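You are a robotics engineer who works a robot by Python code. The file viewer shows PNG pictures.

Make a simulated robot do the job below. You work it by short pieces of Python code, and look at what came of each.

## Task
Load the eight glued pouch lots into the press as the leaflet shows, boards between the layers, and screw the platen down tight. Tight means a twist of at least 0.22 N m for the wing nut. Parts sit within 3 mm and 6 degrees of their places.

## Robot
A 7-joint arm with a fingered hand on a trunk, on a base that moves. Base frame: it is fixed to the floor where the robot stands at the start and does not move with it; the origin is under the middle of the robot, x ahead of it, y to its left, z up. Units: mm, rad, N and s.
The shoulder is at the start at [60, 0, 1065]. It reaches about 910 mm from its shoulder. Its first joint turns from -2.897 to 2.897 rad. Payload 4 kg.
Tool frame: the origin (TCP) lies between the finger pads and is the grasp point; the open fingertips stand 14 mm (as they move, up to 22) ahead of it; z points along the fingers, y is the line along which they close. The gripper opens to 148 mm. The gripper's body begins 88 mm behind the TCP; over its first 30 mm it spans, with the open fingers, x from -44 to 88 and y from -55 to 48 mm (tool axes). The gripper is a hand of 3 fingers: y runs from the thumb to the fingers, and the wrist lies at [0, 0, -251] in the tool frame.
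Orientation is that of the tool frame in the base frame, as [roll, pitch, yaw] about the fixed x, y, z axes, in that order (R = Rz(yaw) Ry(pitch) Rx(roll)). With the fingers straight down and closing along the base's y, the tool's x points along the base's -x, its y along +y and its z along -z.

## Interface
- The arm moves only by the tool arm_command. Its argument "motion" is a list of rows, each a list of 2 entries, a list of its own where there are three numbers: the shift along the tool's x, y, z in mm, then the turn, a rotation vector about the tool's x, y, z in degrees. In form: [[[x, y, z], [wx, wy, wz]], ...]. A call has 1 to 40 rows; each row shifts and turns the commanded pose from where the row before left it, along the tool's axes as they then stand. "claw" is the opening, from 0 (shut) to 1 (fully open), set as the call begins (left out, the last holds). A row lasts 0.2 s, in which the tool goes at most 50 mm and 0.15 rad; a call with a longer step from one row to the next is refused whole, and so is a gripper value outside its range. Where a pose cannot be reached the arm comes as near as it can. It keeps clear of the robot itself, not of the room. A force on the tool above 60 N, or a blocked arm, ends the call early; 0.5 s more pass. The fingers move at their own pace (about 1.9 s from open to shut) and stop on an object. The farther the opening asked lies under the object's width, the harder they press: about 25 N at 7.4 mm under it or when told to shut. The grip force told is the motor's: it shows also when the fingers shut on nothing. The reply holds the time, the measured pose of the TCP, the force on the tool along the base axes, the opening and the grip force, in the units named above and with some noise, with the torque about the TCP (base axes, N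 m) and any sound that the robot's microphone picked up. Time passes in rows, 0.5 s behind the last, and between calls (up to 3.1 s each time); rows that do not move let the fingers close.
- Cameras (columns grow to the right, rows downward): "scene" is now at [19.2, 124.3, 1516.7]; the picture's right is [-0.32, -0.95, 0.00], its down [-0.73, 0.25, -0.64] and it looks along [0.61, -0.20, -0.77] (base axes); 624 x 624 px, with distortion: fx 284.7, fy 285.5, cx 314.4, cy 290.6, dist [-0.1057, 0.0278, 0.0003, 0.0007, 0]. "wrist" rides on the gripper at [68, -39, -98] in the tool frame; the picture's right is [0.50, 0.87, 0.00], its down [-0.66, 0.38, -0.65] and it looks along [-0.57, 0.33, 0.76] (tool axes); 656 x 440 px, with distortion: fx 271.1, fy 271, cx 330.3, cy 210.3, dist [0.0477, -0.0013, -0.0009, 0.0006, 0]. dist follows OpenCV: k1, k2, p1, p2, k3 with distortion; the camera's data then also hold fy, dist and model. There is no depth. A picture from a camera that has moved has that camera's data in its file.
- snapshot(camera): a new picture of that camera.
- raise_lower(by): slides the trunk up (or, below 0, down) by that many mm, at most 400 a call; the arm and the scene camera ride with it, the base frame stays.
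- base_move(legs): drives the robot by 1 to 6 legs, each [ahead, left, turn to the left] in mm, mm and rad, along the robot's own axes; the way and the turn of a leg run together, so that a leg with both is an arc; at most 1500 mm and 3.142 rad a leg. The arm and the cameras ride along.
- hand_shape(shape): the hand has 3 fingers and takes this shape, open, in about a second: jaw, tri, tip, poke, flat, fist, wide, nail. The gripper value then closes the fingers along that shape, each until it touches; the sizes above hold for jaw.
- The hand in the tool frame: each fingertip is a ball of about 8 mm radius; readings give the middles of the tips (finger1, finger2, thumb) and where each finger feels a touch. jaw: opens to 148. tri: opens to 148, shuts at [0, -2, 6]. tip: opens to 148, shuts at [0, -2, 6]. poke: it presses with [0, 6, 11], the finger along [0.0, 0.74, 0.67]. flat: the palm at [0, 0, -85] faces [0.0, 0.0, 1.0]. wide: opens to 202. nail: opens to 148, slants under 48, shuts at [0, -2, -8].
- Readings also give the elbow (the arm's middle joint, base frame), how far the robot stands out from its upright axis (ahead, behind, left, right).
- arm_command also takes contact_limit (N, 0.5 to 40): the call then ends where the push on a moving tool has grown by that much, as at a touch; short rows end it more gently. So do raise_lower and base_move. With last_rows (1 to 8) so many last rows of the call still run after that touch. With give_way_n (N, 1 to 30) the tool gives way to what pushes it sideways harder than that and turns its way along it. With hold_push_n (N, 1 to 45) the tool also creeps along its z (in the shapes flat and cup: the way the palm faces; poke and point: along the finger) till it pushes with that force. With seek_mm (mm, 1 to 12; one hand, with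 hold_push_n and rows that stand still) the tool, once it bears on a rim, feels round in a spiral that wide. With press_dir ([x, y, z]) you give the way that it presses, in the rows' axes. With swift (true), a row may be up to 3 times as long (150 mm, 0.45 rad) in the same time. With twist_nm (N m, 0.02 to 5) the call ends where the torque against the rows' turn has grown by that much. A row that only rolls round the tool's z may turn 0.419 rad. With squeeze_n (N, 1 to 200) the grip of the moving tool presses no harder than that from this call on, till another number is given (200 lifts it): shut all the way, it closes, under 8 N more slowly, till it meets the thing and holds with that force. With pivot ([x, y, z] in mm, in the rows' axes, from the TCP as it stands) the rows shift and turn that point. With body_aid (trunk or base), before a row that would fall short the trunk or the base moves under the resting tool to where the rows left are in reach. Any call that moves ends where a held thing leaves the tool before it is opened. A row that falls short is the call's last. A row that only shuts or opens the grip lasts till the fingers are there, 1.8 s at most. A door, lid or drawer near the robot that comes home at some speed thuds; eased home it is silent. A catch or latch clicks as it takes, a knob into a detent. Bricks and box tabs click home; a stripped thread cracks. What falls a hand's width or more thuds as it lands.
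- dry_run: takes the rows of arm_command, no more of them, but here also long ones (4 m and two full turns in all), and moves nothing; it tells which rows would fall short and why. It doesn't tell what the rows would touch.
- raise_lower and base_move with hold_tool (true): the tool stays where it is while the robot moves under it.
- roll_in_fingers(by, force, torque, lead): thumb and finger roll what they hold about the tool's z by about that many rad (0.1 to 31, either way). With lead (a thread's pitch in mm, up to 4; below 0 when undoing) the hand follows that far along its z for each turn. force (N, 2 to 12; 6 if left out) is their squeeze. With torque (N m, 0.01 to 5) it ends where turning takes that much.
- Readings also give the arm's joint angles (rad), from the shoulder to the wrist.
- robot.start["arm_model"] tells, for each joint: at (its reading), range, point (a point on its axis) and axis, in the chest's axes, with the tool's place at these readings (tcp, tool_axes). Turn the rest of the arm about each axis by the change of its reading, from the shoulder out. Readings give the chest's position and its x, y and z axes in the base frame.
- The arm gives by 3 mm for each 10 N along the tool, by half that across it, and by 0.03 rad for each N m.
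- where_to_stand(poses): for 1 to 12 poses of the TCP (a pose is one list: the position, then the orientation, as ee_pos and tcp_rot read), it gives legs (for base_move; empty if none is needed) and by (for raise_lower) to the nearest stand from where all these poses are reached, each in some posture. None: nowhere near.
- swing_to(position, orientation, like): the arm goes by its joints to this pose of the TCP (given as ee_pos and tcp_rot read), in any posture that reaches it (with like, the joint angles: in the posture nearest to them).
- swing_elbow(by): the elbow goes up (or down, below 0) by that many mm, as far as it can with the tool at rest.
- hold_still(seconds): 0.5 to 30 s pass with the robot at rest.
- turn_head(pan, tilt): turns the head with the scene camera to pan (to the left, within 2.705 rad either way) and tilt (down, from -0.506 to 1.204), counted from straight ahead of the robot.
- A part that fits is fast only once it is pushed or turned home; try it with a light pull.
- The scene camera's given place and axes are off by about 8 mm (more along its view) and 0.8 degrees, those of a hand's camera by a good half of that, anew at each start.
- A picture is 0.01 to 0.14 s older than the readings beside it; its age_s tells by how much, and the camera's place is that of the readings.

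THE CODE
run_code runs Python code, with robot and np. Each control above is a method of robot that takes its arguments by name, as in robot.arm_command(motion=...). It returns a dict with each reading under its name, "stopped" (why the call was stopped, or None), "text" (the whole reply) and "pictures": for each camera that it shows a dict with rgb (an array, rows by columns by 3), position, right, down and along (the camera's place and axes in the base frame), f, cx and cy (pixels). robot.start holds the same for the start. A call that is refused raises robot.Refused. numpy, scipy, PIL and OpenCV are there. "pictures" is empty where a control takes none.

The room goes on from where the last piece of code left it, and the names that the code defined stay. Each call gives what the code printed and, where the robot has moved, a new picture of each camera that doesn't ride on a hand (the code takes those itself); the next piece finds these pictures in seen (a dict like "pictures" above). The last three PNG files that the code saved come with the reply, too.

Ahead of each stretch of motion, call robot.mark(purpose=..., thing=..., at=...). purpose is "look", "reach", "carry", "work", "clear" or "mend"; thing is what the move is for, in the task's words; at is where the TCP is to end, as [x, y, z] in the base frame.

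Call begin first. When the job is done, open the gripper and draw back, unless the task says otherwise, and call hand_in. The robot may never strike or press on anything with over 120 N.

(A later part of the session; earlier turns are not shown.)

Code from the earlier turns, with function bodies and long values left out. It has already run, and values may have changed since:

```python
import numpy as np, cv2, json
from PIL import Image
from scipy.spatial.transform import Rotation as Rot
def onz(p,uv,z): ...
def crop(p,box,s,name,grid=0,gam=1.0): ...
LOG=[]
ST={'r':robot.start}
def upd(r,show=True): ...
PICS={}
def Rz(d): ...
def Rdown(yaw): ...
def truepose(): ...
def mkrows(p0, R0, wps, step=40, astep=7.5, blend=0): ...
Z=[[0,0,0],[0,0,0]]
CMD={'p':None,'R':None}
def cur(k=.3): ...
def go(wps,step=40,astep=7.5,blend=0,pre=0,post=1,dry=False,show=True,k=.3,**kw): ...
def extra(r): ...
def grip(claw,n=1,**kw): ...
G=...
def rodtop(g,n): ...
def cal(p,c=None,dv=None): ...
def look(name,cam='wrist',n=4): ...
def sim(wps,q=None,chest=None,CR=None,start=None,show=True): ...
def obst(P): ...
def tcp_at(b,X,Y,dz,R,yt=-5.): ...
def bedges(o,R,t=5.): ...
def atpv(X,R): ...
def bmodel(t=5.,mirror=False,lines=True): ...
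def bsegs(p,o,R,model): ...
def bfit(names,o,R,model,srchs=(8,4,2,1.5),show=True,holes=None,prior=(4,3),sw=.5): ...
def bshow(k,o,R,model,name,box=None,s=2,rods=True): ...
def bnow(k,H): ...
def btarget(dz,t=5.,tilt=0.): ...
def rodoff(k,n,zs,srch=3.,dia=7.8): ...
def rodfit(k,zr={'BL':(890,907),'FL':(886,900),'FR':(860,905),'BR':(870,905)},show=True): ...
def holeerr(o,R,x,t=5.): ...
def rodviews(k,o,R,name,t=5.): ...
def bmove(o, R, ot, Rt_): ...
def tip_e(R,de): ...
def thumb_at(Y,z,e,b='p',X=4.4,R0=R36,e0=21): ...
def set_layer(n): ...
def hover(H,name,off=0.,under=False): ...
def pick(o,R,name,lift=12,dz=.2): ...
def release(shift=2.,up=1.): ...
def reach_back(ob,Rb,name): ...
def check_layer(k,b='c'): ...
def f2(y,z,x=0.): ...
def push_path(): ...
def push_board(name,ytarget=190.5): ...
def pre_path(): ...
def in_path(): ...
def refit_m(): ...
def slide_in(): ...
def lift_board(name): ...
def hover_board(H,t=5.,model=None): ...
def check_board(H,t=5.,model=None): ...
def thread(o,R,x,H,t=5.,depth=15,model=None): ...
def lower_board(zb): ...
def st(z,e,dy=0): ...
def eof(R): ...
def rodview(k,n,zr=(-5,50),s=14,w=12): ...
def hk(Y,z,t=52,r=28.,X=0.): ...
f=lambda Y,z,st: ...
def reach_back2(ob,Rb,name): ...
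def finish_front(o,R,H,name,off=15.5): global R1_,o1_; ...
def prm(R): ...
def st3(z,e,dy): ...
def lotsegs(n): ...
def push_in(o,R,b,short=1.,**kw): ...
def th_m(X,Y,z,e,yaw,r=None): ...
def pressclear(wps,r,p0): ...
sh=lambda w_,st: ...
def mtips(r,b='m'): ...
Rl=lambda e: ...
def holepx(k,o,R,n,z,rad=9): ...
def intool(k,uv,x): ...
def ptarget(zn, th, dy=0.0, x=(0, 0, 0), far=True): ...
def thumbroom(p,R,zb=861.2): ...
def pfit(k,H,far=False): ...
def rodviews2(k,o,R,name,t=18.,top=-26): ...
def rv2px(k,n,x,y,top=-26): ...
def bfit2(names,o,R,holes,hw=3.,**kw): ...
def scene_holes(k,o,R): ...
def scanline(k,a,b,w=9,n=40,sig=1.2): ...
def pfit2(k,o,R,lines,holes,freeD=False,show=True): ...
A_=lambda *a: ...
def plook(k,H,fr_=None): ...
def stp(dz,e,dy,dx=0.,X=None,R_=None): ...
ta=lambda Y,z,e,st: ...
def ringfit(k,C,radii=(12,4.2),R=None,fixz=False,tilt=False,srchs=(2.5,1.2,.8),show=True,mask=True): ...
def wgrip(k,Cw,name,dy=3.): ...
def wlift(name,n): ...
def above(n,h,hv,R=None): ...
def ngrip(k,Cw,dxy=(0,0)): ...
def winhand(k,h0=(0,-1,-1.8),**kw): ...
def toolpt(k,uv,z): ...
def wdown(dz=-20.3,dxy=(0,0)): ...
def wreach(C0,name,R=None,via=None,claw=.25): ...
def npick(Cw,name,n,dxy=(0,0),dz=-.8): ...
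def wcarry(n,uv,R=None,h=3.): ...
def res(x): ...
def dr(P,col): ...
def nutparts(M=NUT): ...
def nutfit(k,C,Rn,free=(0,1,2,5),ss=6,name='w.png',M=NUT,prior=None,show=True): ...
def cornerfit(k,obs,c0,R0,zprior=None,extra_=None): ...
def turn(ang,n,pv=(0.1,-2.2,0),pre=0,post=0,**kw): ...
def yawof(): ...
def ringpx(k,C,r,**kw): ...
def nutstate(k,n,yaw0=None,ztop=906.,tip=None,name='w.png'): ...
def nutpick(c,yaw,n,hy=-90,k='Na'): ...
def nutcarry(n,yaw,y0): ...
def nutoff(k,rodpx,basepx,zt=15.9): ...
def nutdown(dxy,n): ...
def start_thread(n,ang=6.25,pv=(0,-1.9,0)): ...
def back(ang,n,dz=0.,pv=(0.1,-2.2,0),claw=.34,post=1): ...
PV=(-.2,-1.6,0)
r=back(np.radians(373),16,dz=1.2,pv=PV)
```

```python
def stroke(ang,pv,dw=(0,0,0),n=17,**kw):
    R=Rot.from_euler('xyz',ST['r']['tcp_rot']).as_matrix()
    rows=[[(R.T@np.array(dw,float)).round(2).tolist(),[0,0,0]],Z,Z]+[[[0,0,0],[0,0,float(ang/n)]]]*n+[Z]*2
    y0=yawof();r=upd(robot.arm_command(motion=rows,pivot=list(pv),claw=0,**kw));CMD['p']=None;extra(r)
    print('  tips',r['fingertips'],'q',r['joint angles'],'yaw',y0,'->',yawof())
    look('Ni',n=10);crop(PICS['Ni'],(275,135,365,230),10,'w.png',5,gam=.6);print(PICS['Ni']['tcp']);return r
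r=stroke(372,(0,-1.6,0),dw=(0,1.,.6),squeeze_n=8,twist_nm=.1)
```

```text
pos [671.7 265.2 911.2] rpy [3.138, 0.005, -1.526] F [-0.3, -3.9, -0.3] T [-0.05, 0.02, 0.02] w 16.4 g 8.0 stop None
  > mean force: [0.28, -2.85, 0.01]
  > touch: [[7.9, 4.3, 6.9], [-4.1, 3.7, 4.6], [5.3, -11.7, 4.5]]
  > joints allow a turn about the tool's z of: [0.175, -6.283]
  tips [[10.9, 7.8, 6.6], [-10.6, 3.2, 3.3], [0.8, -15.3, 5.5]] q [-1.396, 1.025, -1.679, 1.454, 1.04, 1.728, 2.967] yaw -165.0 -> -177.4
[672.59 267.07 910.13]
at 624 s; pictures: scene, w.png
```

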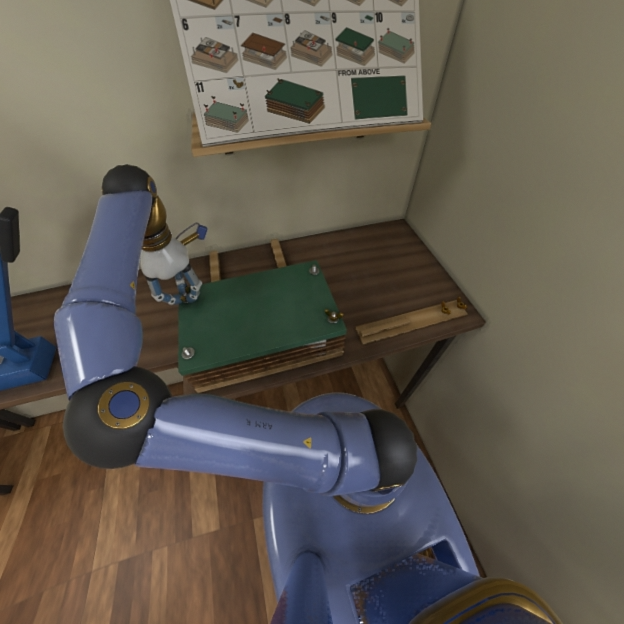

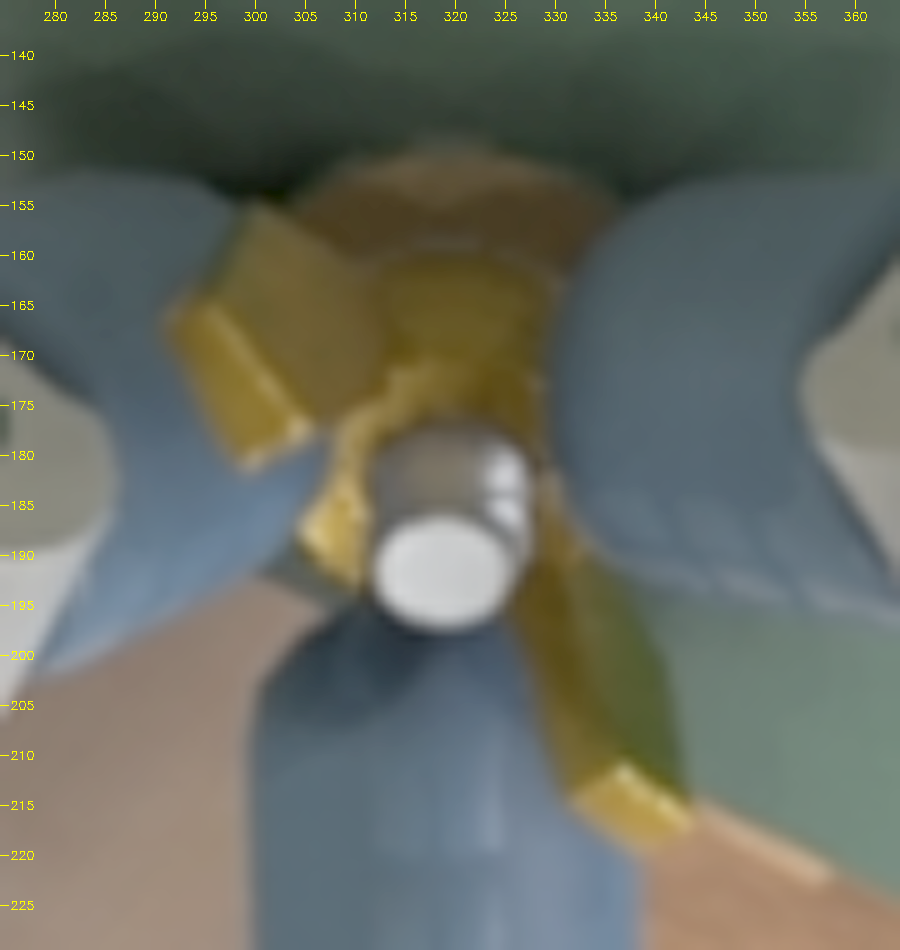

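```python
a=crop(PICS['Ni2'],(60,120,580,440),1.85,None,0,gam=.7);b=crop(PICS['Nd'],(60,120,580,440),1.85,None,0,gam=.7)
Image.fromarray(np.vstack([a,b])).save('w.png')
# sideways deflections seen in the log
U=np.array([[.866,.5],[-.866,.5],[0,-1.]]);V=np.array([[-.5,.866],[-.5,-.866],[1,0.]])
out=[]
for i,l in enumerate(LOG):
    t=l.get('fingertips')
    if t is None or l.get('shape') not in('jaw','nail','tip','tri'): continue
    t=np.array(t);lat=(t[:,:2]*V).sum(1);rad=(t[:,:2]*U).sum(1)
    if np.abs(lat).max()>3: print(i,l['clock'],l['shape'],'lat',lat.round(1),'rad',rad.round(1),'z',t[:,2],'F',l['wrist_force'],'T',l['wrist_torque'],'g',l['gripper_force'])
```

```text
6 14.6 jaw lat [ 0.7 -3.3 -0.1] rad [55.1 51.3 67.6] z [7.4 6.7 4.8] F [0.4, 0.0, -2.2] T [0.0, -0.01, -0.04] g 11.8
7 16.1 jaw lat [ 0.7 -3.3  0. ] rad [55.1 51.3 69.5] z [7.4 6.7 4.7] F [0.1, -0.7, -0.7] T [-0.01, -0.01, -0.02] g 12.3
32 67.5 jaw lat [0.5 3.1 0.3] rad [ 7.  60.6 11.8] z [-1.1  6.5  1.3] F [-6.4, -3.7, 3.7] T [-0.06, -0.07, -0.22] g 11.8
57 132.4 jaw lat [ 4.2 -2.9 -0.3] rad [51.  54.6 68.1] z [5.9 6.3 5.2] F [1.1, -0.7, -0.5] T [-0.02, -0.09, -0.02] g 12.6
58 133.8 jaw lat [ 5.9 -3.9 -0.3] rad [48.6 50.6 68.1] z [6.2 5.7 5.2] F [-0.1, -0.2, -1.4] T [0.02, -0.04, -0.02] g 11.9
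59 137.9 jaw lat [ 4.2 -2.1  0.3] rad [48.9 49.6 69.6] z [5.6 6.4 4.7] F [0.2, -1.0, -1.2] T [-0.03, -0.01, -0.01] g 12.1
60 139.1 jaw lat [ 4.2 -2.1  0.6] rad [48.9 49.6 68.8] z [5.6 6.4 3.5] F [0.2, 1.2, 1.0] T [0.03, -0.05, 0.0] g 11.7
65 149.9 jaw lat [ 4.4 -3.8  0. ] rad [54.2 53.  66.8] z [7.9 6.  6.2] F [-0.1, -0.5, 1.3] T [-0.04, -0.09, -0.04] g 12.3
87 197.3 jaw lat [ 3.2 -2.4 -0.4] rad [6.4 6.8 8.7] z [5.6 5.4 4.1] F [1.0, -2.2, 15.8] T [-0.08, -0.02, 0.03] g 25.0
88 198.7 jaw lat [ 5.7 -4.9 -0.4] rad [8.9 7.6 6.4] z [6.  6.4 3.4] F [0.5, -0.8, 22.1] T [-0.22, -0.03, 0.03] g 24.9
101 229.1 jaw lat [ 3.2 -5.1 -0.5] rad [54.8 53.  66.1] z [7.2 5.7 5.9] F [1.1, -0.8, 0.7] T [-0.01, -0.05, 0.03] g 11.9
108 247.0 jaw lat [ 4.  -4.4 -0.6] rad [53.6 54.2 67.4] z [6.2 5.8 5.4] F [-0.2, 0.5, 1.8] T [0.18, -0.1, -0.01] g 11.7
109 248.5 jaw lat [ 5.3 -5.1  0. ] rad [48.8 49.5 67.3] z [6.  6.2 5. ] F [0.3, 0.6, -1.3] T [-0.05, 0.0, -0.02] g 11.9
110 253.6 jaw lat [ 5.4 -5.1  0. ] rad [48.8 49.5 67.3] z [6.  6.2 5. ] F [0.4, 0.4, -0.6] T [0.01, -0.04, 0.03] g 12.1
111 254.9 jaw lat [ 5.4 -5.1  0. ] rad [48.8 49.5 67.3] z [6.  6.2 5. ] F [0.2, 0.3, -1.1] T [-0.02, 0.0, 0.0] g 12.1
137 310.8 jaw lat [ 6.  -3.1 -0.2] rad [47.7 50.9 68.8] z [5.9 6.1 5. ] F [-0.2, 0.3, 0.5] T [-0.04, -0.09, -0.02] g 12.2
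138 312.0 jaw lat [ 3.6 -3.   0.8] rad [47.7 49.3 69.4] z [6.4 7.2 5.9] F [-0.8, -0.2, -0.9] T [0.0, -0.05, 0.01] g 12.2
139 316.1 jaw lat [ 3.6 -0.6  0.8] rad [47.7 49.6 69.4] z [6.4 6.5 5.9] F [0.0, 0.4, -1.3] T [0.0, -0.04, -0.01] g 11.8
140 317.4 jaw lat [ 3.6 -0.6  0.8] rad [47.7 49.6 69.4] z [6.4 6.5 5.9] F [0.1, -0.2, -2.4] T [0.02, -0.01, -0.02] g 12.0
144 327.9 jaw lat [ 4.3 -3.7  0.2] rad [52.3 53.3 67.9] z [5.9 5.9 6.3] F [0.1, 0.3, 0.3] T [0.03, -0.1, -0.01] g 12.2
162 367.8 jaw lat [-2.8  3.   0.2] rad [ 4.2  4.6 29.4] z [4.2 3.9 5.5] F [0.4, -1.0, -7.4] T [0.85, -0.06, 0.02] g 25.1
163 369.1 jaw lat [-2.8  3.5 -0.2] rad [ 4.2  3.6 30.3] z [4.2 3.8 4.8] F [0.2, 0.3, -7.0] T [0.95, -0.07, -0.02] g 25.1
164 370.9 jaw lat [-2.8  3.5 -0.2] rad [ 4.2  3.6 30.3] z [4.2 3.8 4.8] F [0.2, -0.1, -7.9] T [0.89, -0.04, -0.04] g 25.2
166 376.5 jaw lat [-3.7  4.   0.4] rad [ 3.8  4.  29.9] z [4.  4.2 5.4] F [-0.2, -0.9, -4.7] T [0.05, 0.02, -0.01] g 25.0
167 378.9 jaw lat [-3.7  3.1  0.4] rad [ 3.8  2.7 29.9] z [4.  2.5 5.4] F [-0.2, -1.8, -2.9] T [-0.33, -0.01, -0.01] g 24.4
245 576.9 jaw lat [-0.2 -4.3 -0.2] rad [11.3  9.3 16.1] z [5. 6. 6.] F [-2.2, 3.4, -1.1] T [0.02, 0.0, 0.06] g 8.3
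at 624 s; pictures: w.png
```

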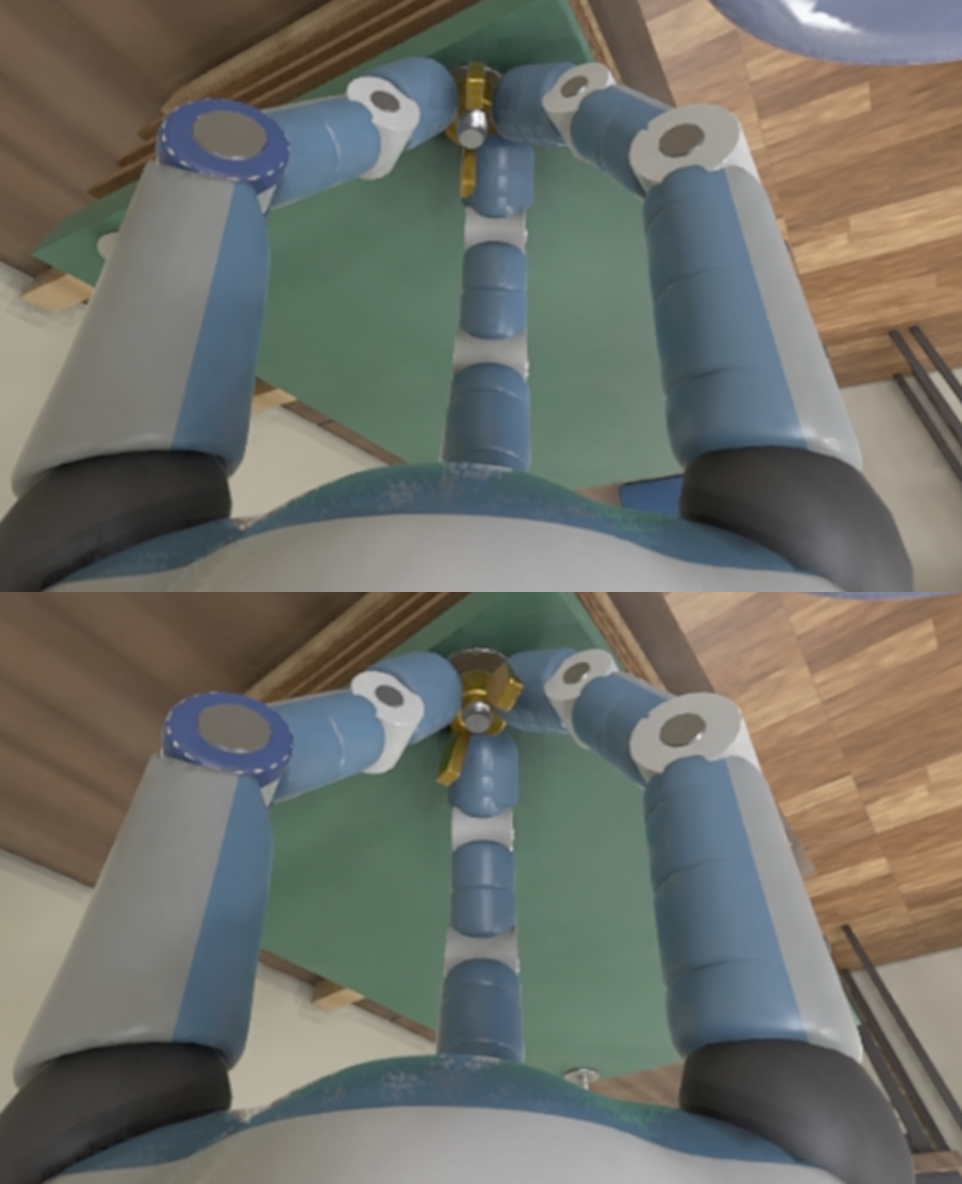

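```python
N3=np.array([518.3,-339.8,794.2]);Rg=Rdown(-90);T=N3+[0,0,6.5]+Rg@[0,1.5,0]
p,R=cur(0)
wps=[(p+[0,0,14],None,14),(p+[-4,-6,32],None,18),(np.array([590,50,950.]),Rdown(215)),(np.array([545,-160,942.]),Rdown(245)),(np.array([522,-295,900.]),Rdown(262)),(T+[0,2,60],Rg),(T+[0,0,23],None,20)]
sim(wps)
robot.mark(purpose='clear',thing='wing nut',at=(p+[-4,-6,32]).tolist())
grip(.3,n=1);look('Nr2',n=8)
r=go(wps[:2],k=0,post=0,show=False)
robot.mark(purpose='reach',thing='wing nut',at=T.tolist())
r=go(wps[2:],step=36,astep=8.2,blend=1,post=2,claw=.205)
look('Na',n=8);c,Rn=nutfit('Na',N3,Rz(0),free=(0,1,5))
crop(PICS['Nr2'],(275,135,365,230),10,'w2.png',5,gam=.6)
```

```text
[673. 267. 924.] clear 78 ledge err 0.0 q [-1.38  1.01 -1.69  1.42  1.03  1.75  2.98] elbow [ 357.  272. 1099.]
[669. 261. 942.] clear 73 ledge err 0.1 q [-1.39  0.98 -1.71  1.4   1.01  1.78  2.98] elbow [ 356.  266. 1107.]
[590.  50. 950.] clear 50 ledge err 0.0 q [-1.57  0.68 -1.99  1.95  0.61  1.52  1.98] elbow [ 302.  201. 1187.]
[ 545. -160.  942.] clear 98 ledge err 0.3 q [-1.45  0.23 -2.14  1.98  0.2   1.29  1.25] elbow [ 307.   55. 1248.]
[ 522. -295.  900.] clear 116 rwall err 0.3 q [-1.4  -0.21 -2.15  1.86 -0.19  1.18  1.03] elbow [ 284.  -92. 1241.]
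[ 518. -339.  861.] clear 71 rwall err 0.0 q [-1.44 -0.38 -2.19  1.81 -0.34  1.12  0.93] elbow [ 279. -147. 1220.]
[ 518. -341.  824.] clear 69 rwall err 0.0 q [-1.47 -0.44 -2.23  1.87 -0.4   1.03  0.98] elbow [ 282. -164. 1211.]
pos [670.8 267.4 910.3] rpy [3.136, 0.008, -1.522] F [-0.2, 0.3, 0.0] T [0.01, -0.01, 0.01] w 43.6 g 0.2 stop None
  tips [[25.7, 15.2, 5.8], [-25.0, 15.0, 5.4], [-0.4, -29.2, 6.4]]
  > mean force: [-0.1, -1.01, 0.2]
  > joints allow a turn about the tool's z of: [0.175, -6.283]
  > joints allow a turn about the tool's z of: [0.0, -6.283]
pos [ 517.3 -342.3  824.6] rpy [-3.14, -0.003, -0.001] F [-0.6, 0.1, 0.1] T [0.01, 0.0, 0.02] w 29.1 g 0.1 stop None
  true [ 518.34 -343.8   823.6 ] err [ 0.04 -2.5  -0.1 ] [ 0.04 -0.24  0.05] rows 23
  > mean force: [0.47, -0.01, -0.41]
  > joints allow a turn about the tool's z of: [2.094, -4.538]
Na nut [ 519.24 -342.07  794.2 ] yaw -1.3 axis [0. 0. 1.] in tool [ 0.79 -1.71 29.4 ] axis t [ 0. -0. -1.]
at 632 s; pictures: scene, w.png, w2.png
```

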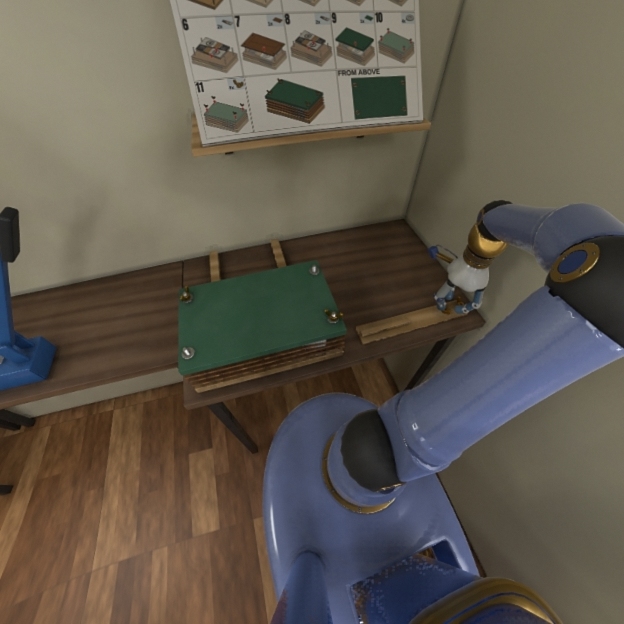

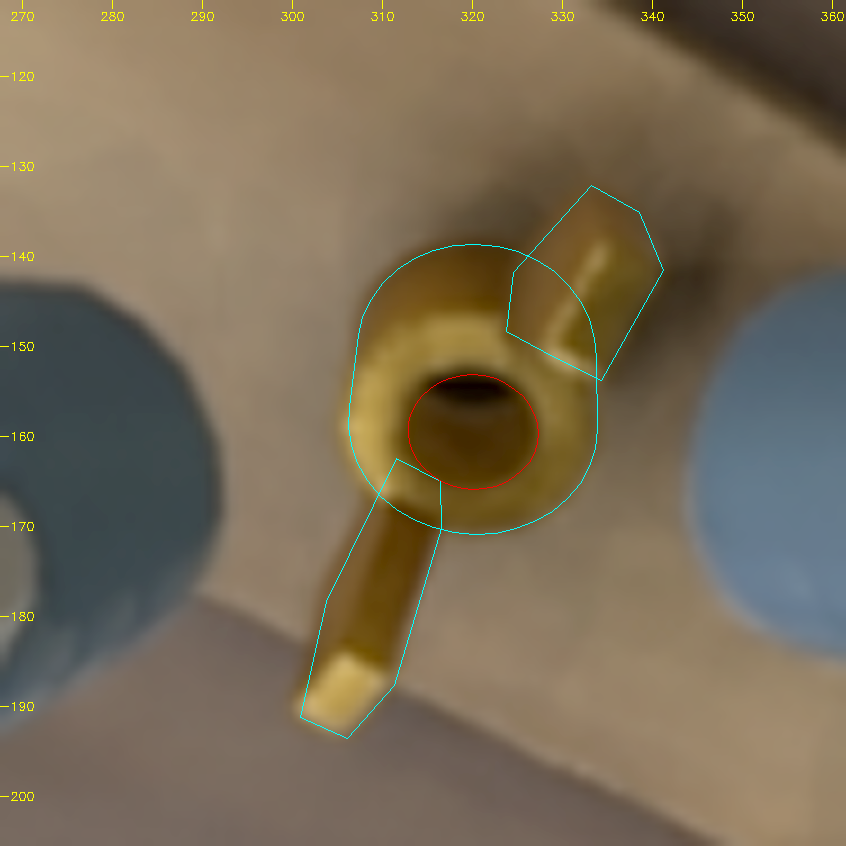

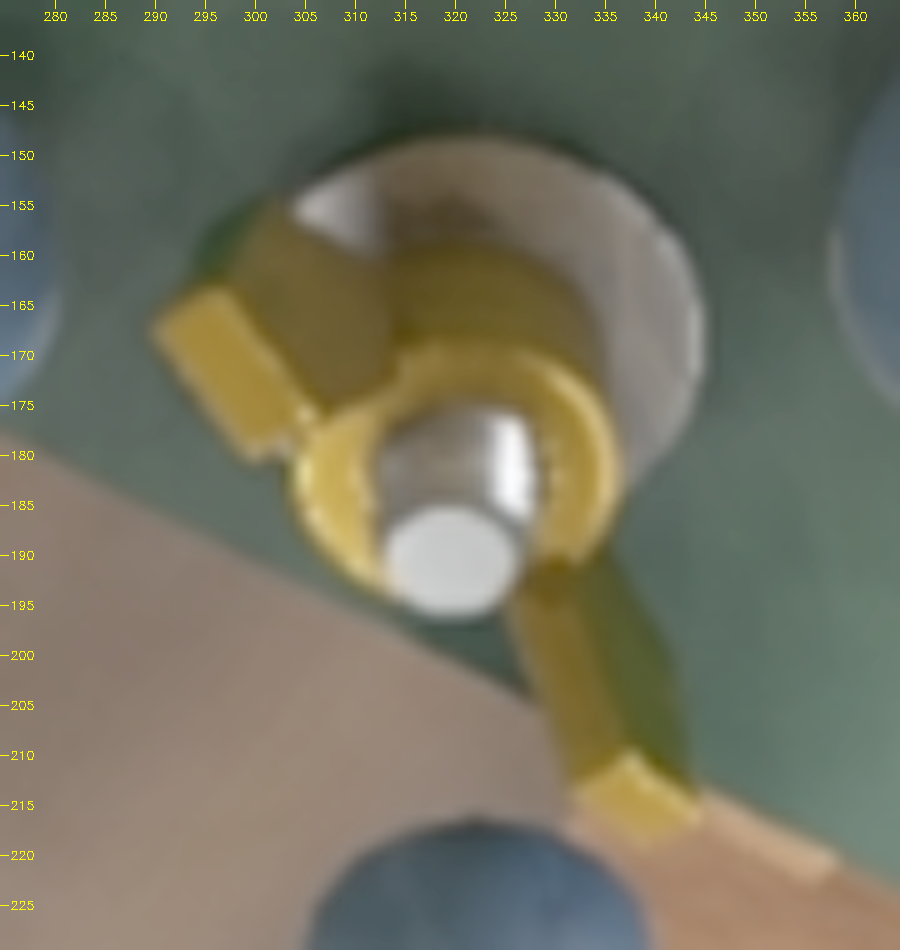

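```python
c=onz(cal(PICS['Na']),[[319.8,159.1]],794.0)[0];print(c)
nutpick(c,-1.3,'BR')
```

```text
[ 519.35 -341.84  794.  ]
move [  0.97   0.36 -22.7 ]
pos [ 521.  -342.4  801.5] rpy [-3.141, -0.002, -0.017] F [0.9, 0.1, 0.2] T [0.02, -0.03, -0.02] w 29.1 g 0.1 stop None
  true [ 521.86 -341.77  800.74] err [ 2.59 -0.83 -0.26] [ 0.07 -0.26  0.29] rows 5
  > joints allow a turn about the tool's z of: [2.094, -4.538]
pos [ 521.1 -342.2  801.7] rpy [-3.139, -0.002, -0.017] F [0.2, 0.3, 0.2] T [0.01, -0.01, 0.0] w 10.0 g 5.1 stop None
  tips [[10.0, 7.3, 6.5], [-11.7, 8.6, 6.5], [0.4, -13.8, 7.9]]
  > mean force: [0.04, -0.08, 0.23]
  > touch: [[5.8, 3.4, 7.0], [-7.8, 4.3, 5.9], [-2.1, -9.0, 7.3]]
  > joints allow a turn about the tool's z of: [2.094, -4.538]
pos [ 519.9 -339.9  827. ] rpy [-3.139, -0.002, -0.017] F [-0.6, 0.3, -0.8] T [0.06, -0.01, -0.01] w 9.2 g 5.4 stop None
  true [ 519.2  -340.2   825.94] err [-0.07  0.74  0.93] [ 0.   -0.22  0.3 ] rows 5
  > touch: [[5.9, 3.2, 6.2], [-8.4, 3.3, 7.1], [-1.2, -9.5, 8.0]]
  > joints allow a turn about the tool's z of: [2.094, -4.538]
[[10.2, 5.7, 6.1], [-11.8, 6.9, 6.2], [0.4, -13.8, 7.9]]
at 636 s; pictures: scene, w.png
```

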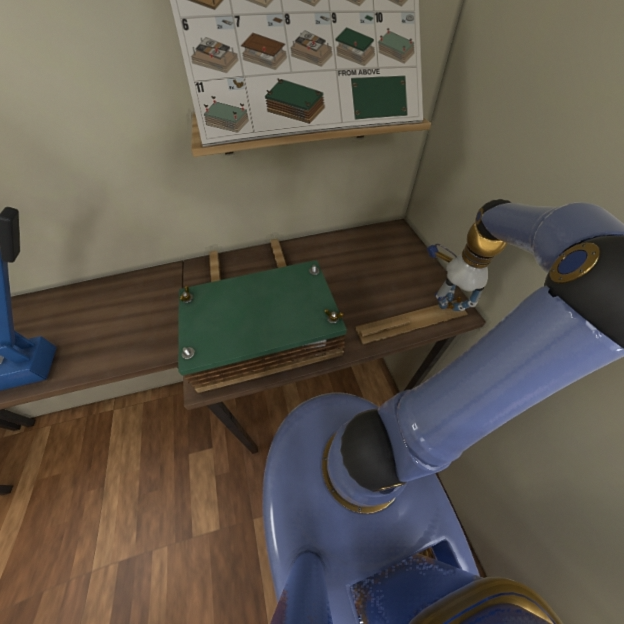

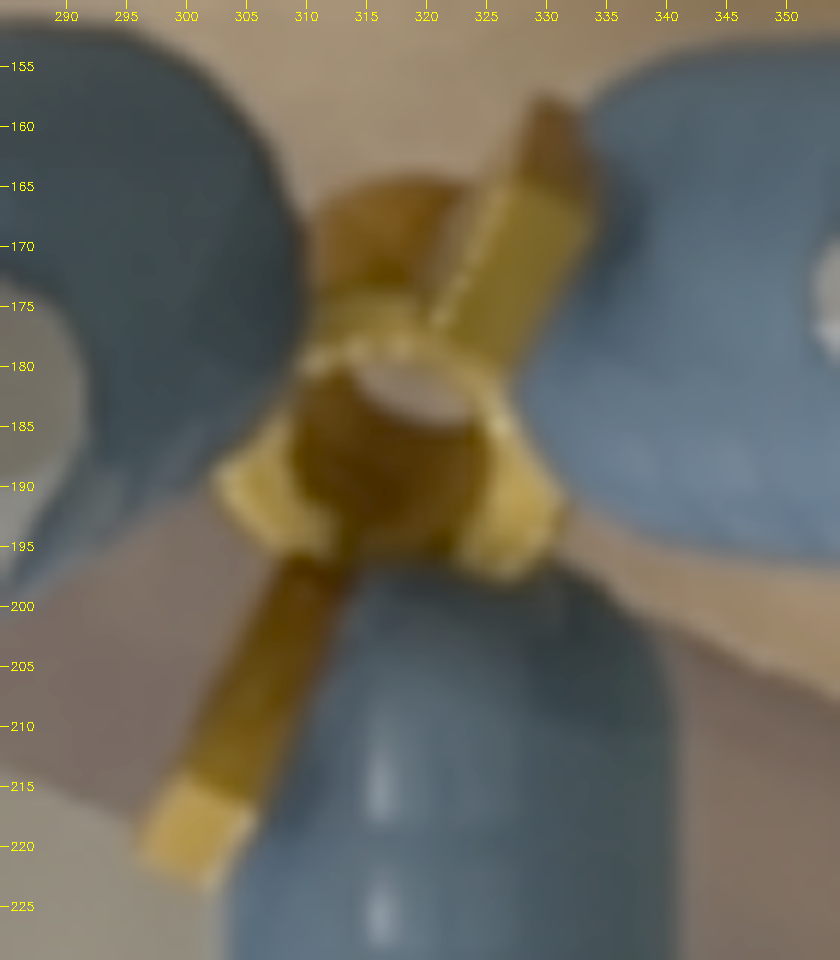

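```python
p,R=PICS['Ng']['tcp'],PICS['Ng']['R'];R0=R@np.diag([1,-1,-1.])
ob=[('A',1,1,(320.5,177.5)),('A',1,-1,(327.3,180.7)),('B',1,1,(327,163.8)),('B',1,-1,(334.3,167.8)),('C',1,1,(329,156.8)),('A',-1,1,(299.8,213.7)),('A',-1,-1,(306.2,217.2)),('B',-1,1,(295.6,220.5)),('B',-1,-1,(301.8,223.8)),('base',0,0,(319,163.8)),('h',0,0,(316.8,186.4))]
cornerfit('Ng',ob,p+R@[0,-1,6],R0);cn,Rnn=cornerfit('Ng',ob,p+R@[0,-1,6.3],R0,zprior=2)
print(R.T@(cn-10*Rnn[:,2]-p),np.degrees(np.arccos(Rnn[2,2])))
```

```text
Ng nut [ 517.55 -338.56  818.53] yaw 2.5 axis [-0.01  0.15  0.99] in tool [-1.71 -1.61  7.39] axis t [-0.01 -0.15 -0.99] res 0.75
Ng nut [ 518.26 -338.29  819.54] yaw 2.6 axis [-0.02  0.16  0.99] in tool [-1.   -1.89  6.4 ] axis t [-0.02 -0.15 -0.99] res 0.92
[-0.77 -0.33 16.27] 9.061694911692994
at 636 s; pictures: none, as the robot has not moved
```

```python
def Qof(a):
    a=np.array(a,float);a/=np.linalg.norm(a);v=np.cross(a,[0,0,-1.]);return Rot.from_rotvec(v/np.linalg.norm(v)*np.arcsin(np.linalg.norm(v))).as_matrix()
def nutcarry(n,yaw,y0,hv,Q=np.eye(3)):
    R1=Rdown(yaw)@Q;P=rodtop(G,n)+[0,0,4.5]-R1@hv;p,_=cur(0)
    a=p+[0,3,30];b=np.array([p[0]+4,p[1]+60,915.]);c=np.array([p[0]+(P[0]-p[0])*.3,-150,952.]);d=P[:2]-c[:2];d/=np.linalg.norm(d);e=P+[*(-d*22),17];m=(c+e)/2
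    L=np.cumsum([np.linalg.norm(b-a),np.linalg.norm(c-b),np.linalg.norm(m-c),np.linalg.norm(e-m)]);Y=y0+(yaw-y0)*L/L[-1]
    wps=[(a,None,20),(b,Rdown(Y[0])),(c,Rdown(Y[1])),(m,Rdown(Y[2])),(e,R1),(P+[0,0,8],None,14),(P,None,5)]
    sim(wps);rows=mkrows(*cur(0),wps,34,8.5,1);print(len(rows))
    if len(rows)>38:
        upd(robot.arm_command(motion=rows[:2]));rows=rows[2:]
    r=upd(robot.arm_command(motion=rows+[Z]*2));extra(r);CMD['p'],CMD['R']=P,R1;print(r['fingertips'],truepose()[0]-P)
    look('Nb',n=10);crop(PICS['Nb'],(290,135,350,228),11,'w.png',5,gam=.6)
Q3=Qof([-.015,-.15,-.99]);print(Rdown(145)@Q3@[-.015,-.15,-.99],Rdown(145)@Q3@[0,0,-251])
nutcarry('BR',145,-91,np.array([-.8,-.3,16.3]),Q3)
```

```text
[ 0. -0.  1.] [-32.95  18.48 248.14]
[ 519. -338.  855.] clear 71 rwall err 0.0 q [-1.4  -0.41 -2.14  1.83 -0.38  1.11  0.99] elbow [ 274. -154. 1217.]
[ 523. -281.  915.] clear 75 rwall err 0.0 q [-1.11 -0.31 -1.73  1.86 -0.33  1.25  0.12] elbow [ 253. -113. 1234.]
[ 562. -150.  952.] clear 118 ledge err 0.1 q [-1.19 -0.57 -1.2   1.93 -0.53  1.46 -0.87] elbow [ 237. -171. 1206.]
[604. -98. 950.] clear 77 ledge err 0.0 q [-1.54 -0.69 -1.25  1.87 -0.65  1.53 -1.36] elbow [ 297. -205. 1184.]
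[646. -47. 949.] clear 63 ledge err 0.0 q [-1.77 -0.77 -1.21  1.89 -0.85  1.52 -1.85] elbow [ 348. -214. 1166.]
[660. -30. 940.] clear 52 ledge err 0.2 q [-1.86 -0.76 -1.27  1.87 -0.86  1.49 -1.82] elbow [ 365. -204. 1168.]
[660. -30. 932.] clear 53 ledge err 0.1 q [-1.86 -0.76 -1.28  1.89 -0.87  1.48 -1.81] elbow [ 366. -205. 1166.]
36
pos [ 521.5 -332.7  861.9] rpy [3.136, -0.008, 0.08] F [-0.4, -0.1, -0.1] T [-0.02, 0.03, 0.04] w 0.1 g 4.6 stop stopped in row 5: the held thing left the tool; the commanded pose is now the measured one
  > joints allow a turn about the tool's z of: [2.269, -4.538]
  > stopped in row 5: the held thing left the tool; the commanded pose is now the measured one
[[7.3, 3.8, 6.9], [-7.5, 3.8, 6.1], [-0.3, -7.3, 6.7]] [-140.98 -301.87  -68.44]
at 637 s; pictures: scene, w.png
```

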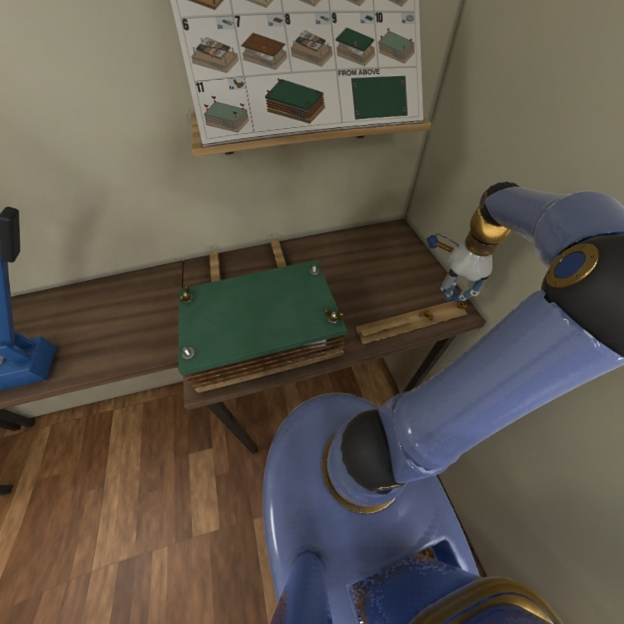

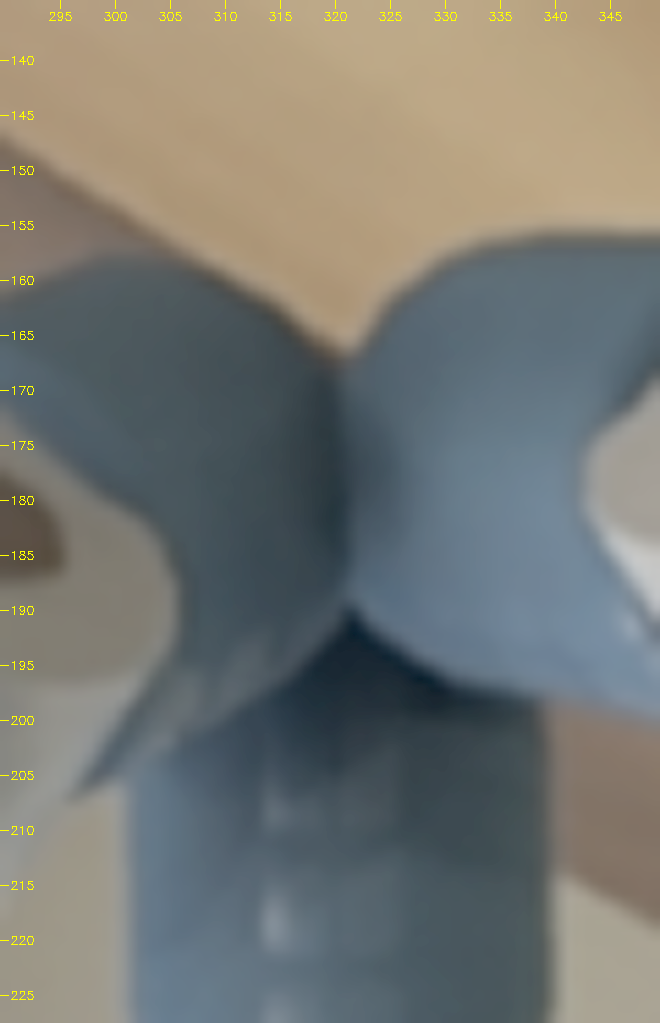

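```python
CMD['p']=None
look('Sf',cam='scene',n=10);crop(PICS['Sf'],(405,285,480,335),12,'s.png',10,gam=.7)
look('Nf1',n=8);crop(PICS['Nf1'],(0,0,656,440),1.5,'w.png',40,gam=.7)
print(onz(cal(PICS['Sf']),[[427.5,315]],791))
```

```text
[[ 517.29 -286.68  791.  ]]
at 637 s; pictures: s.png, w.png
```

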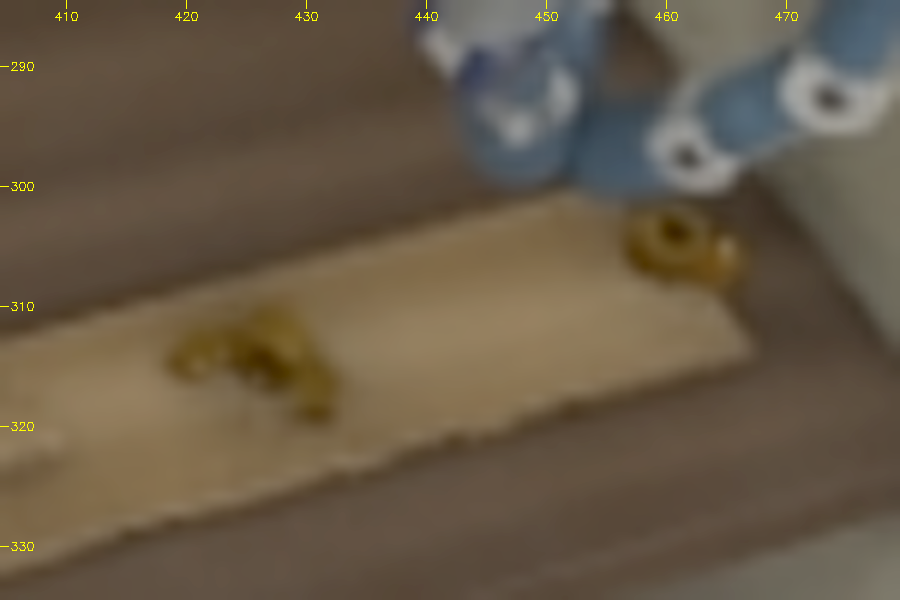

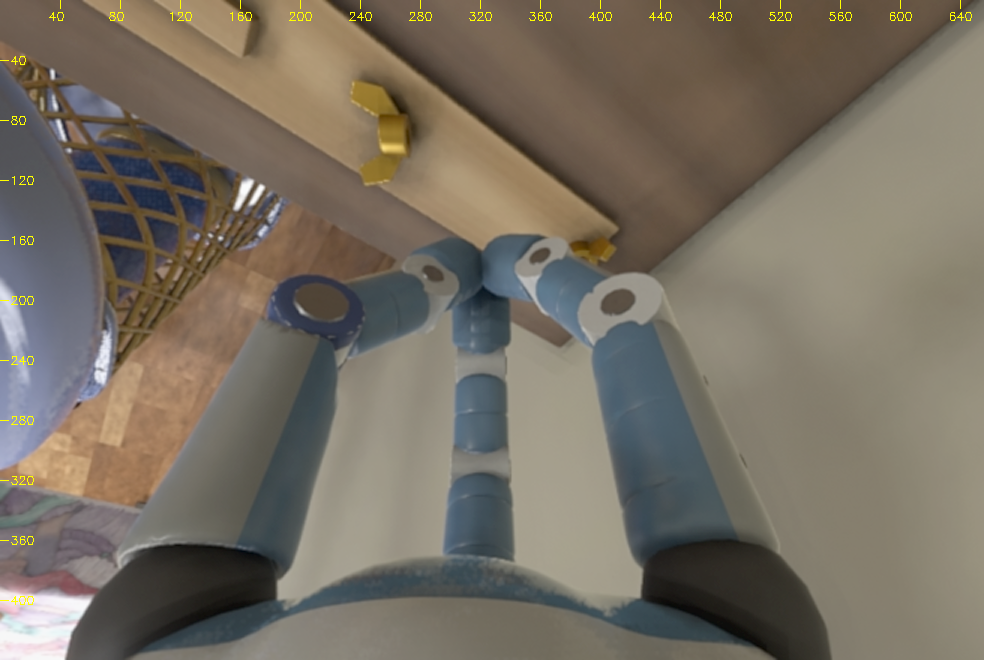

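```python
q=cal(PICS['Nf1']);crop(PICS['Nf1'],(220,45,300,135),10,'w2.png',5,gam=.7)
c0=onz(q,[[255,89]],792)[0];w1,w2=onz(q,[[238,58],[246,121]],790);print(c0,w1,w2)
xw=(w1-w2);xw[2]=0;xw/=np.linalg.norm(xw);zw=np.cross([0,0,1.],xw)
if zw@((w1+w2)/2-c0)<0: zw=-zw
R0=np.array([xw,np.cross(zw,xw),zw]).T
cF,RF_=nutfit('Nf1',c0,R0,free=(0,1,3,4,5));print(RF_)
```

```text
[ 518.   -284.02  792.  ] [ 527.22 -269.41  790.  ] [ 495.23 -287.12  790.  ]
Nf1 nut [ 517.63 -284.15  792.  ] yaw 31.9 axis [-0.52  0.85  0.04] in tool [  1.56 -48.05  71.07] axis t [-0.45 -0.89 -0.05]
[[ 0.82 -0.23 -0.52]
 [ 0.51 -0.1   0.85]
 [-0.25 -0.97  0.04]]
at 637 s; pictures: w2.png, w.png
```

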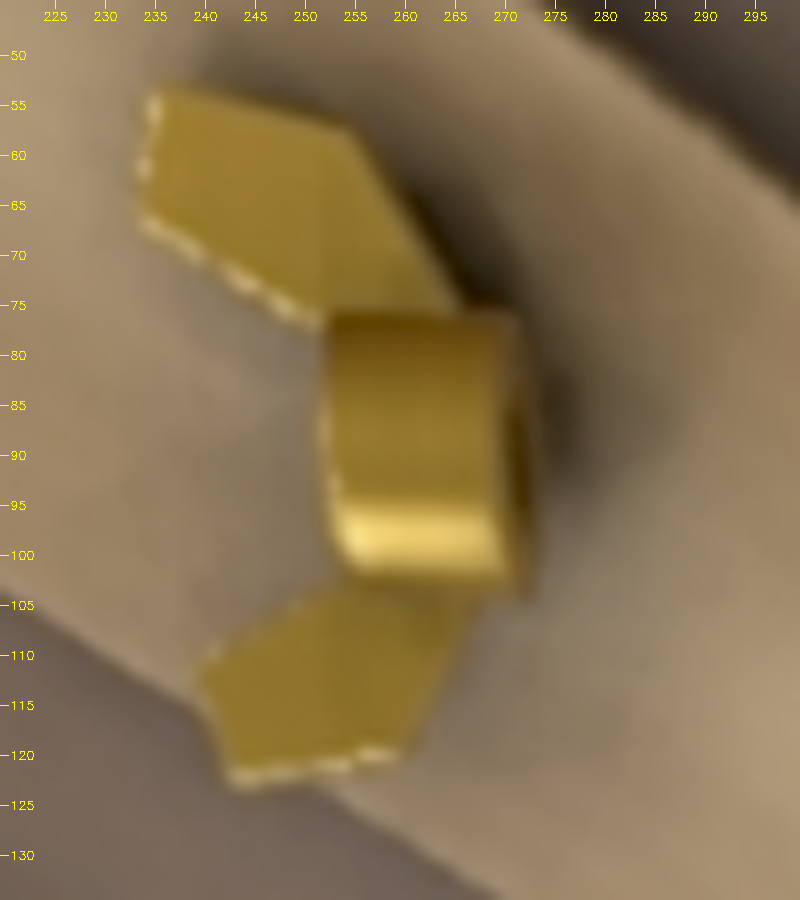

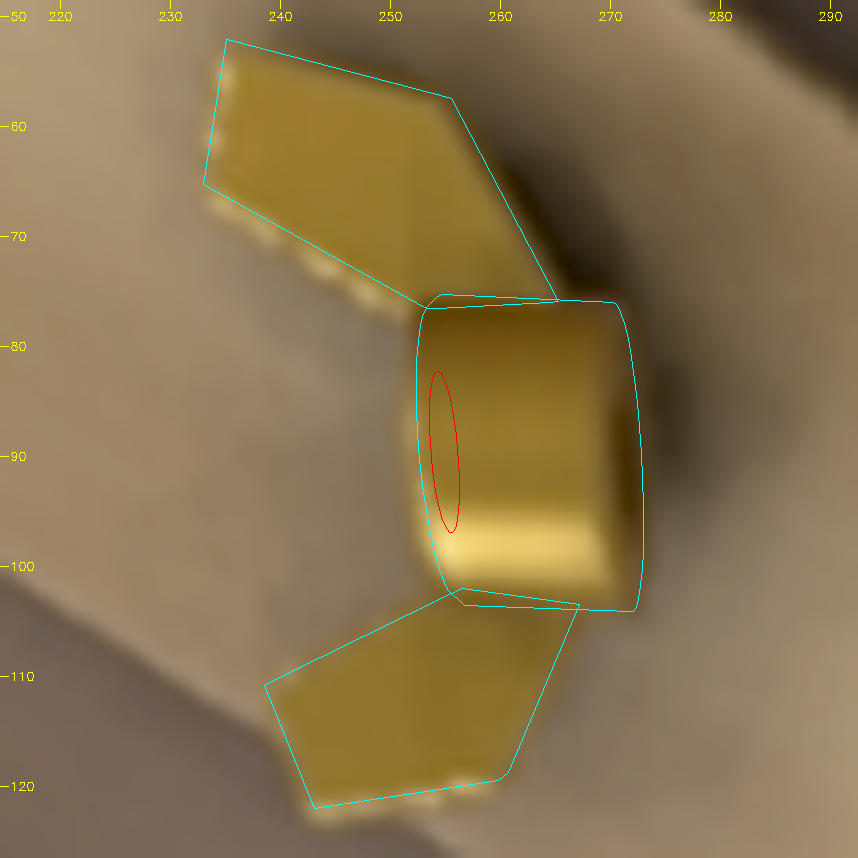

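```python
print(ST['r']['clock'],truepose()[0],yawof())
aN=RF_[:,2].copy();aN[2]=0;aN/=np.linalg.norm(aN);ya=np.degrees(np.arctan2(aN[1],aN[0]))
Qp=np.r_[cF[:2],799.7]-9.5*aN;Rf=Rdown(ya);Tf=Qp+[0,0,8]-Rf@[0,-26.3,6];print(ya,Qp,Tf)
CMD['p']=None;p,R=cur(0);y0=yawof();Pa=Tf+[0,0,11]
wps=[(p+(Pa-p)*.4+[0,0,8],Rdown(y0+(ya-y0)*.45)),(p+(Pa-p)*.85+[0,0,10],Rdown(y0+(ya-y0)*.9)),(Pa,Rf,10)]
sim(wps)
robot.mark(purpose='mend',thing='wing nut',at=Tf.tolist())
r=go(wps,step=30,astep=8.4,blend=1,post=2,k=0,claw=.25);print(r['fingertips'])
look('Nf2',n=8);c2,R2=nutfit('Nf2',cF,RF_,free=(0,1,3,4,5),name='w2.png');crop(PICS['Nf2'],(220,100,400,240),5.4,'w.png',10,gam=.7)
```

```text
637.1 [ 519.47 -331.85  863.29] -85.4
121.24137079067238 [ 522.55 -292.27  799.7 ] [ 508.91 -269.79  813.7 ]
[ 515. -307.  856.] clear 80 rwall err 0.1 q [-1.15 -0.62 -1.67  1.92 -0.66  1.23 -0.42] elbow [ 221. -195. 1188.]
[ 510. -279.  840.] clear 103 rwall err 0.1 q [-1.14 -0.97 -1.4   2.03 -0.96  1.44 -1.72] elbow [ 186. -262. 1112.]
[ 509. -270.  825.] clear 93 rwall err 0.0 q [-1.15 -1.05 -1.38  2.09 -1.03  1.47 -2.  ] elbow [ 184. -277. 1090.]
pos [ 507.8 -269.9  823.5] rpy [3.14, 0.003, -2.592] F [-0.1, 0.7, 0.0] T [-0.04, 0.03, 0.04] w 35.9 g 0.1 stop None
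  true [ 509.87 -270.42  822.24] err [ 0.95 -0.63 -2.46] [ 0.19 -0.15  0.25] rows 29
  > mean force: [0.65, -0.02, -0.2]
  > joints allow a turn about the tool's z of: [5.76, -1.047]
[[23.2, 13.5, 5.7], [-22.6, 12.5, 5.9], [0.4, -26.0, 6.0]]
Nf2 nut [ 520.96 -284.34  792.  ] yaw 32.7 axis [-0.55  0.84 -0.02] in tool [ -2.06 -17.71  30.22] axis t [0.03 1.   0.02]
at 643 s; pictures: scene, w2.png, w.png
```

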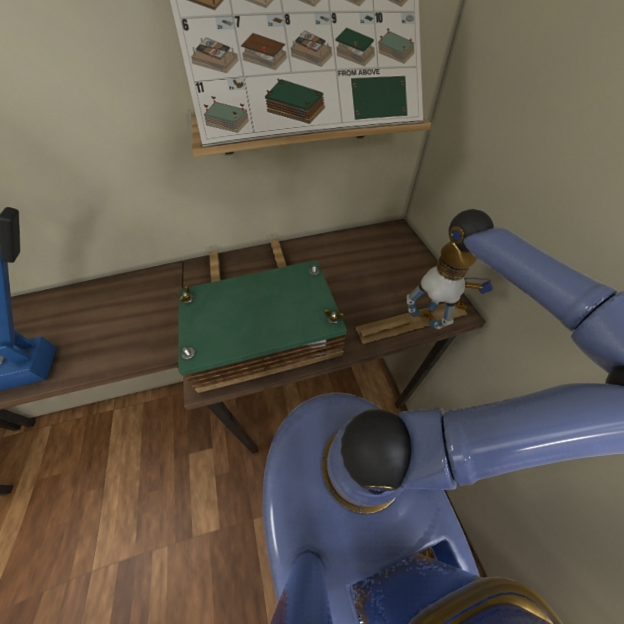

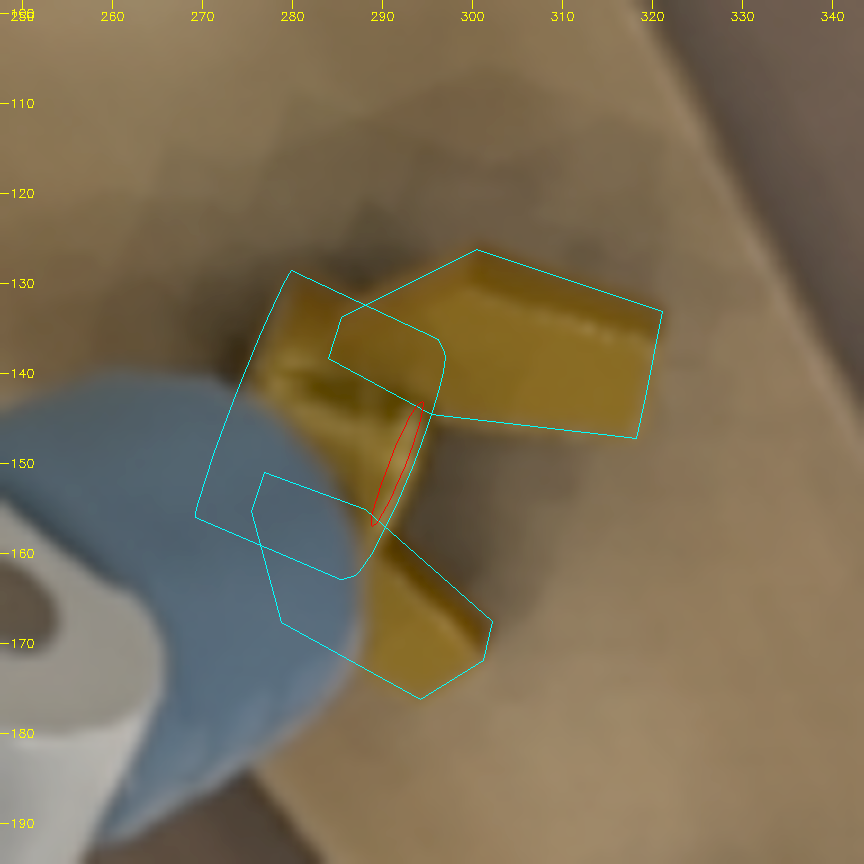

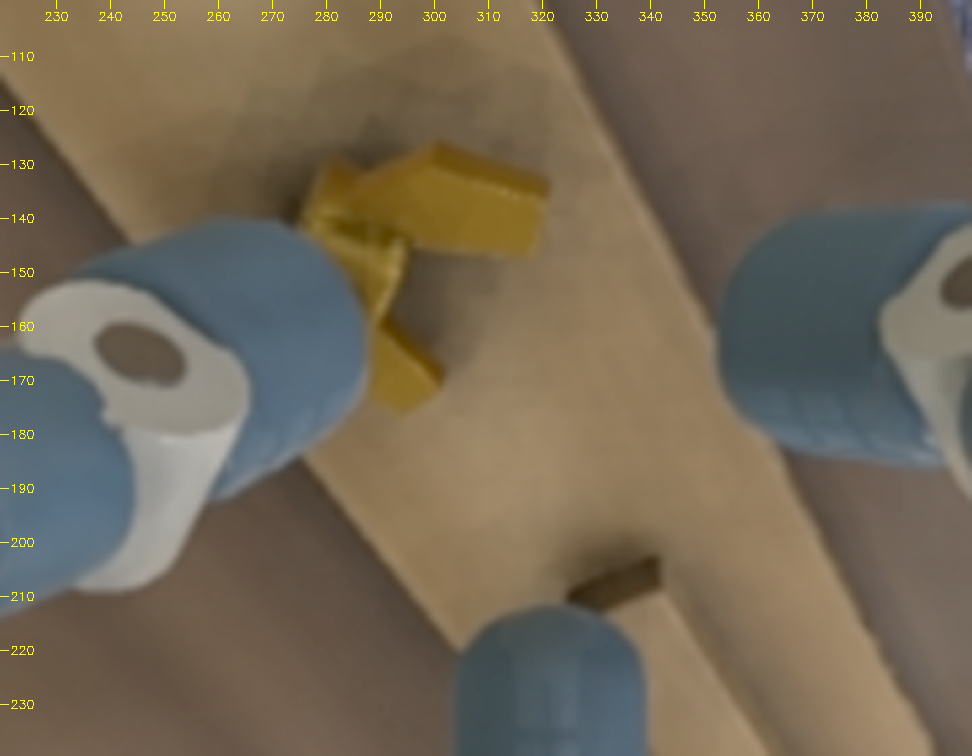

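```python
p,R=cur(0);p=p+R@[-2.4,-1.0,0]
r=go([(p+[0,0,-5],None,5),(p+[0,0,-12],None,1.8)],k=0,post=1,contact_limit=1.5);print(r['fingertips'])
look('Nf3',n=8);c3,R3=nutfit('Nf3',c2,R2,free=(0,1,3,4,5),name='w2.png');crop(PICS['Nf3'],(220,100,400,240),5.4,'w.png',10,gam=.7)
```

```text
pos [ 512.  -269.1  814. ] rpy [-3.14, 0.005, -2.594] F [0.4, 0.3, 0.8] T [-0.02, 0.0, -0.01] w 36.9 g 0.0 stop stopped in row 7: the force on the tool changed by as much as was asked; the commanded pose now lies on the row's line, as far along as the tool got
  true [ 512.42 -270.35  813.97] err [ 0.94 -0.95  1.27] [ 0.18 -0.23  0.24] rows 7
  > touch: [-, -, [0.4, -25.7, 12.5]]
  > joints allow a turn about the tool's z of: [5.76, -1.047]
  > stopped in row 7: the force on the tool changed by as much as was asked; the commanded pose now lies on the row's line, as far along as the tool got
[[23.2, 13.5, 5.7], [-22.6, 12.5, 5.9], [0.4, -26.0, 6.0]]
Nf3 nut [ 521.56 -284.03  792.  ] yaw 33.1 axis [-0.54  0.84  0.01] in tool [ -0.54 -16.45  21.97] axis t [ 0.02  1.   -0.01]
at 645 s; pictures: scene, w2.png, w.png
```

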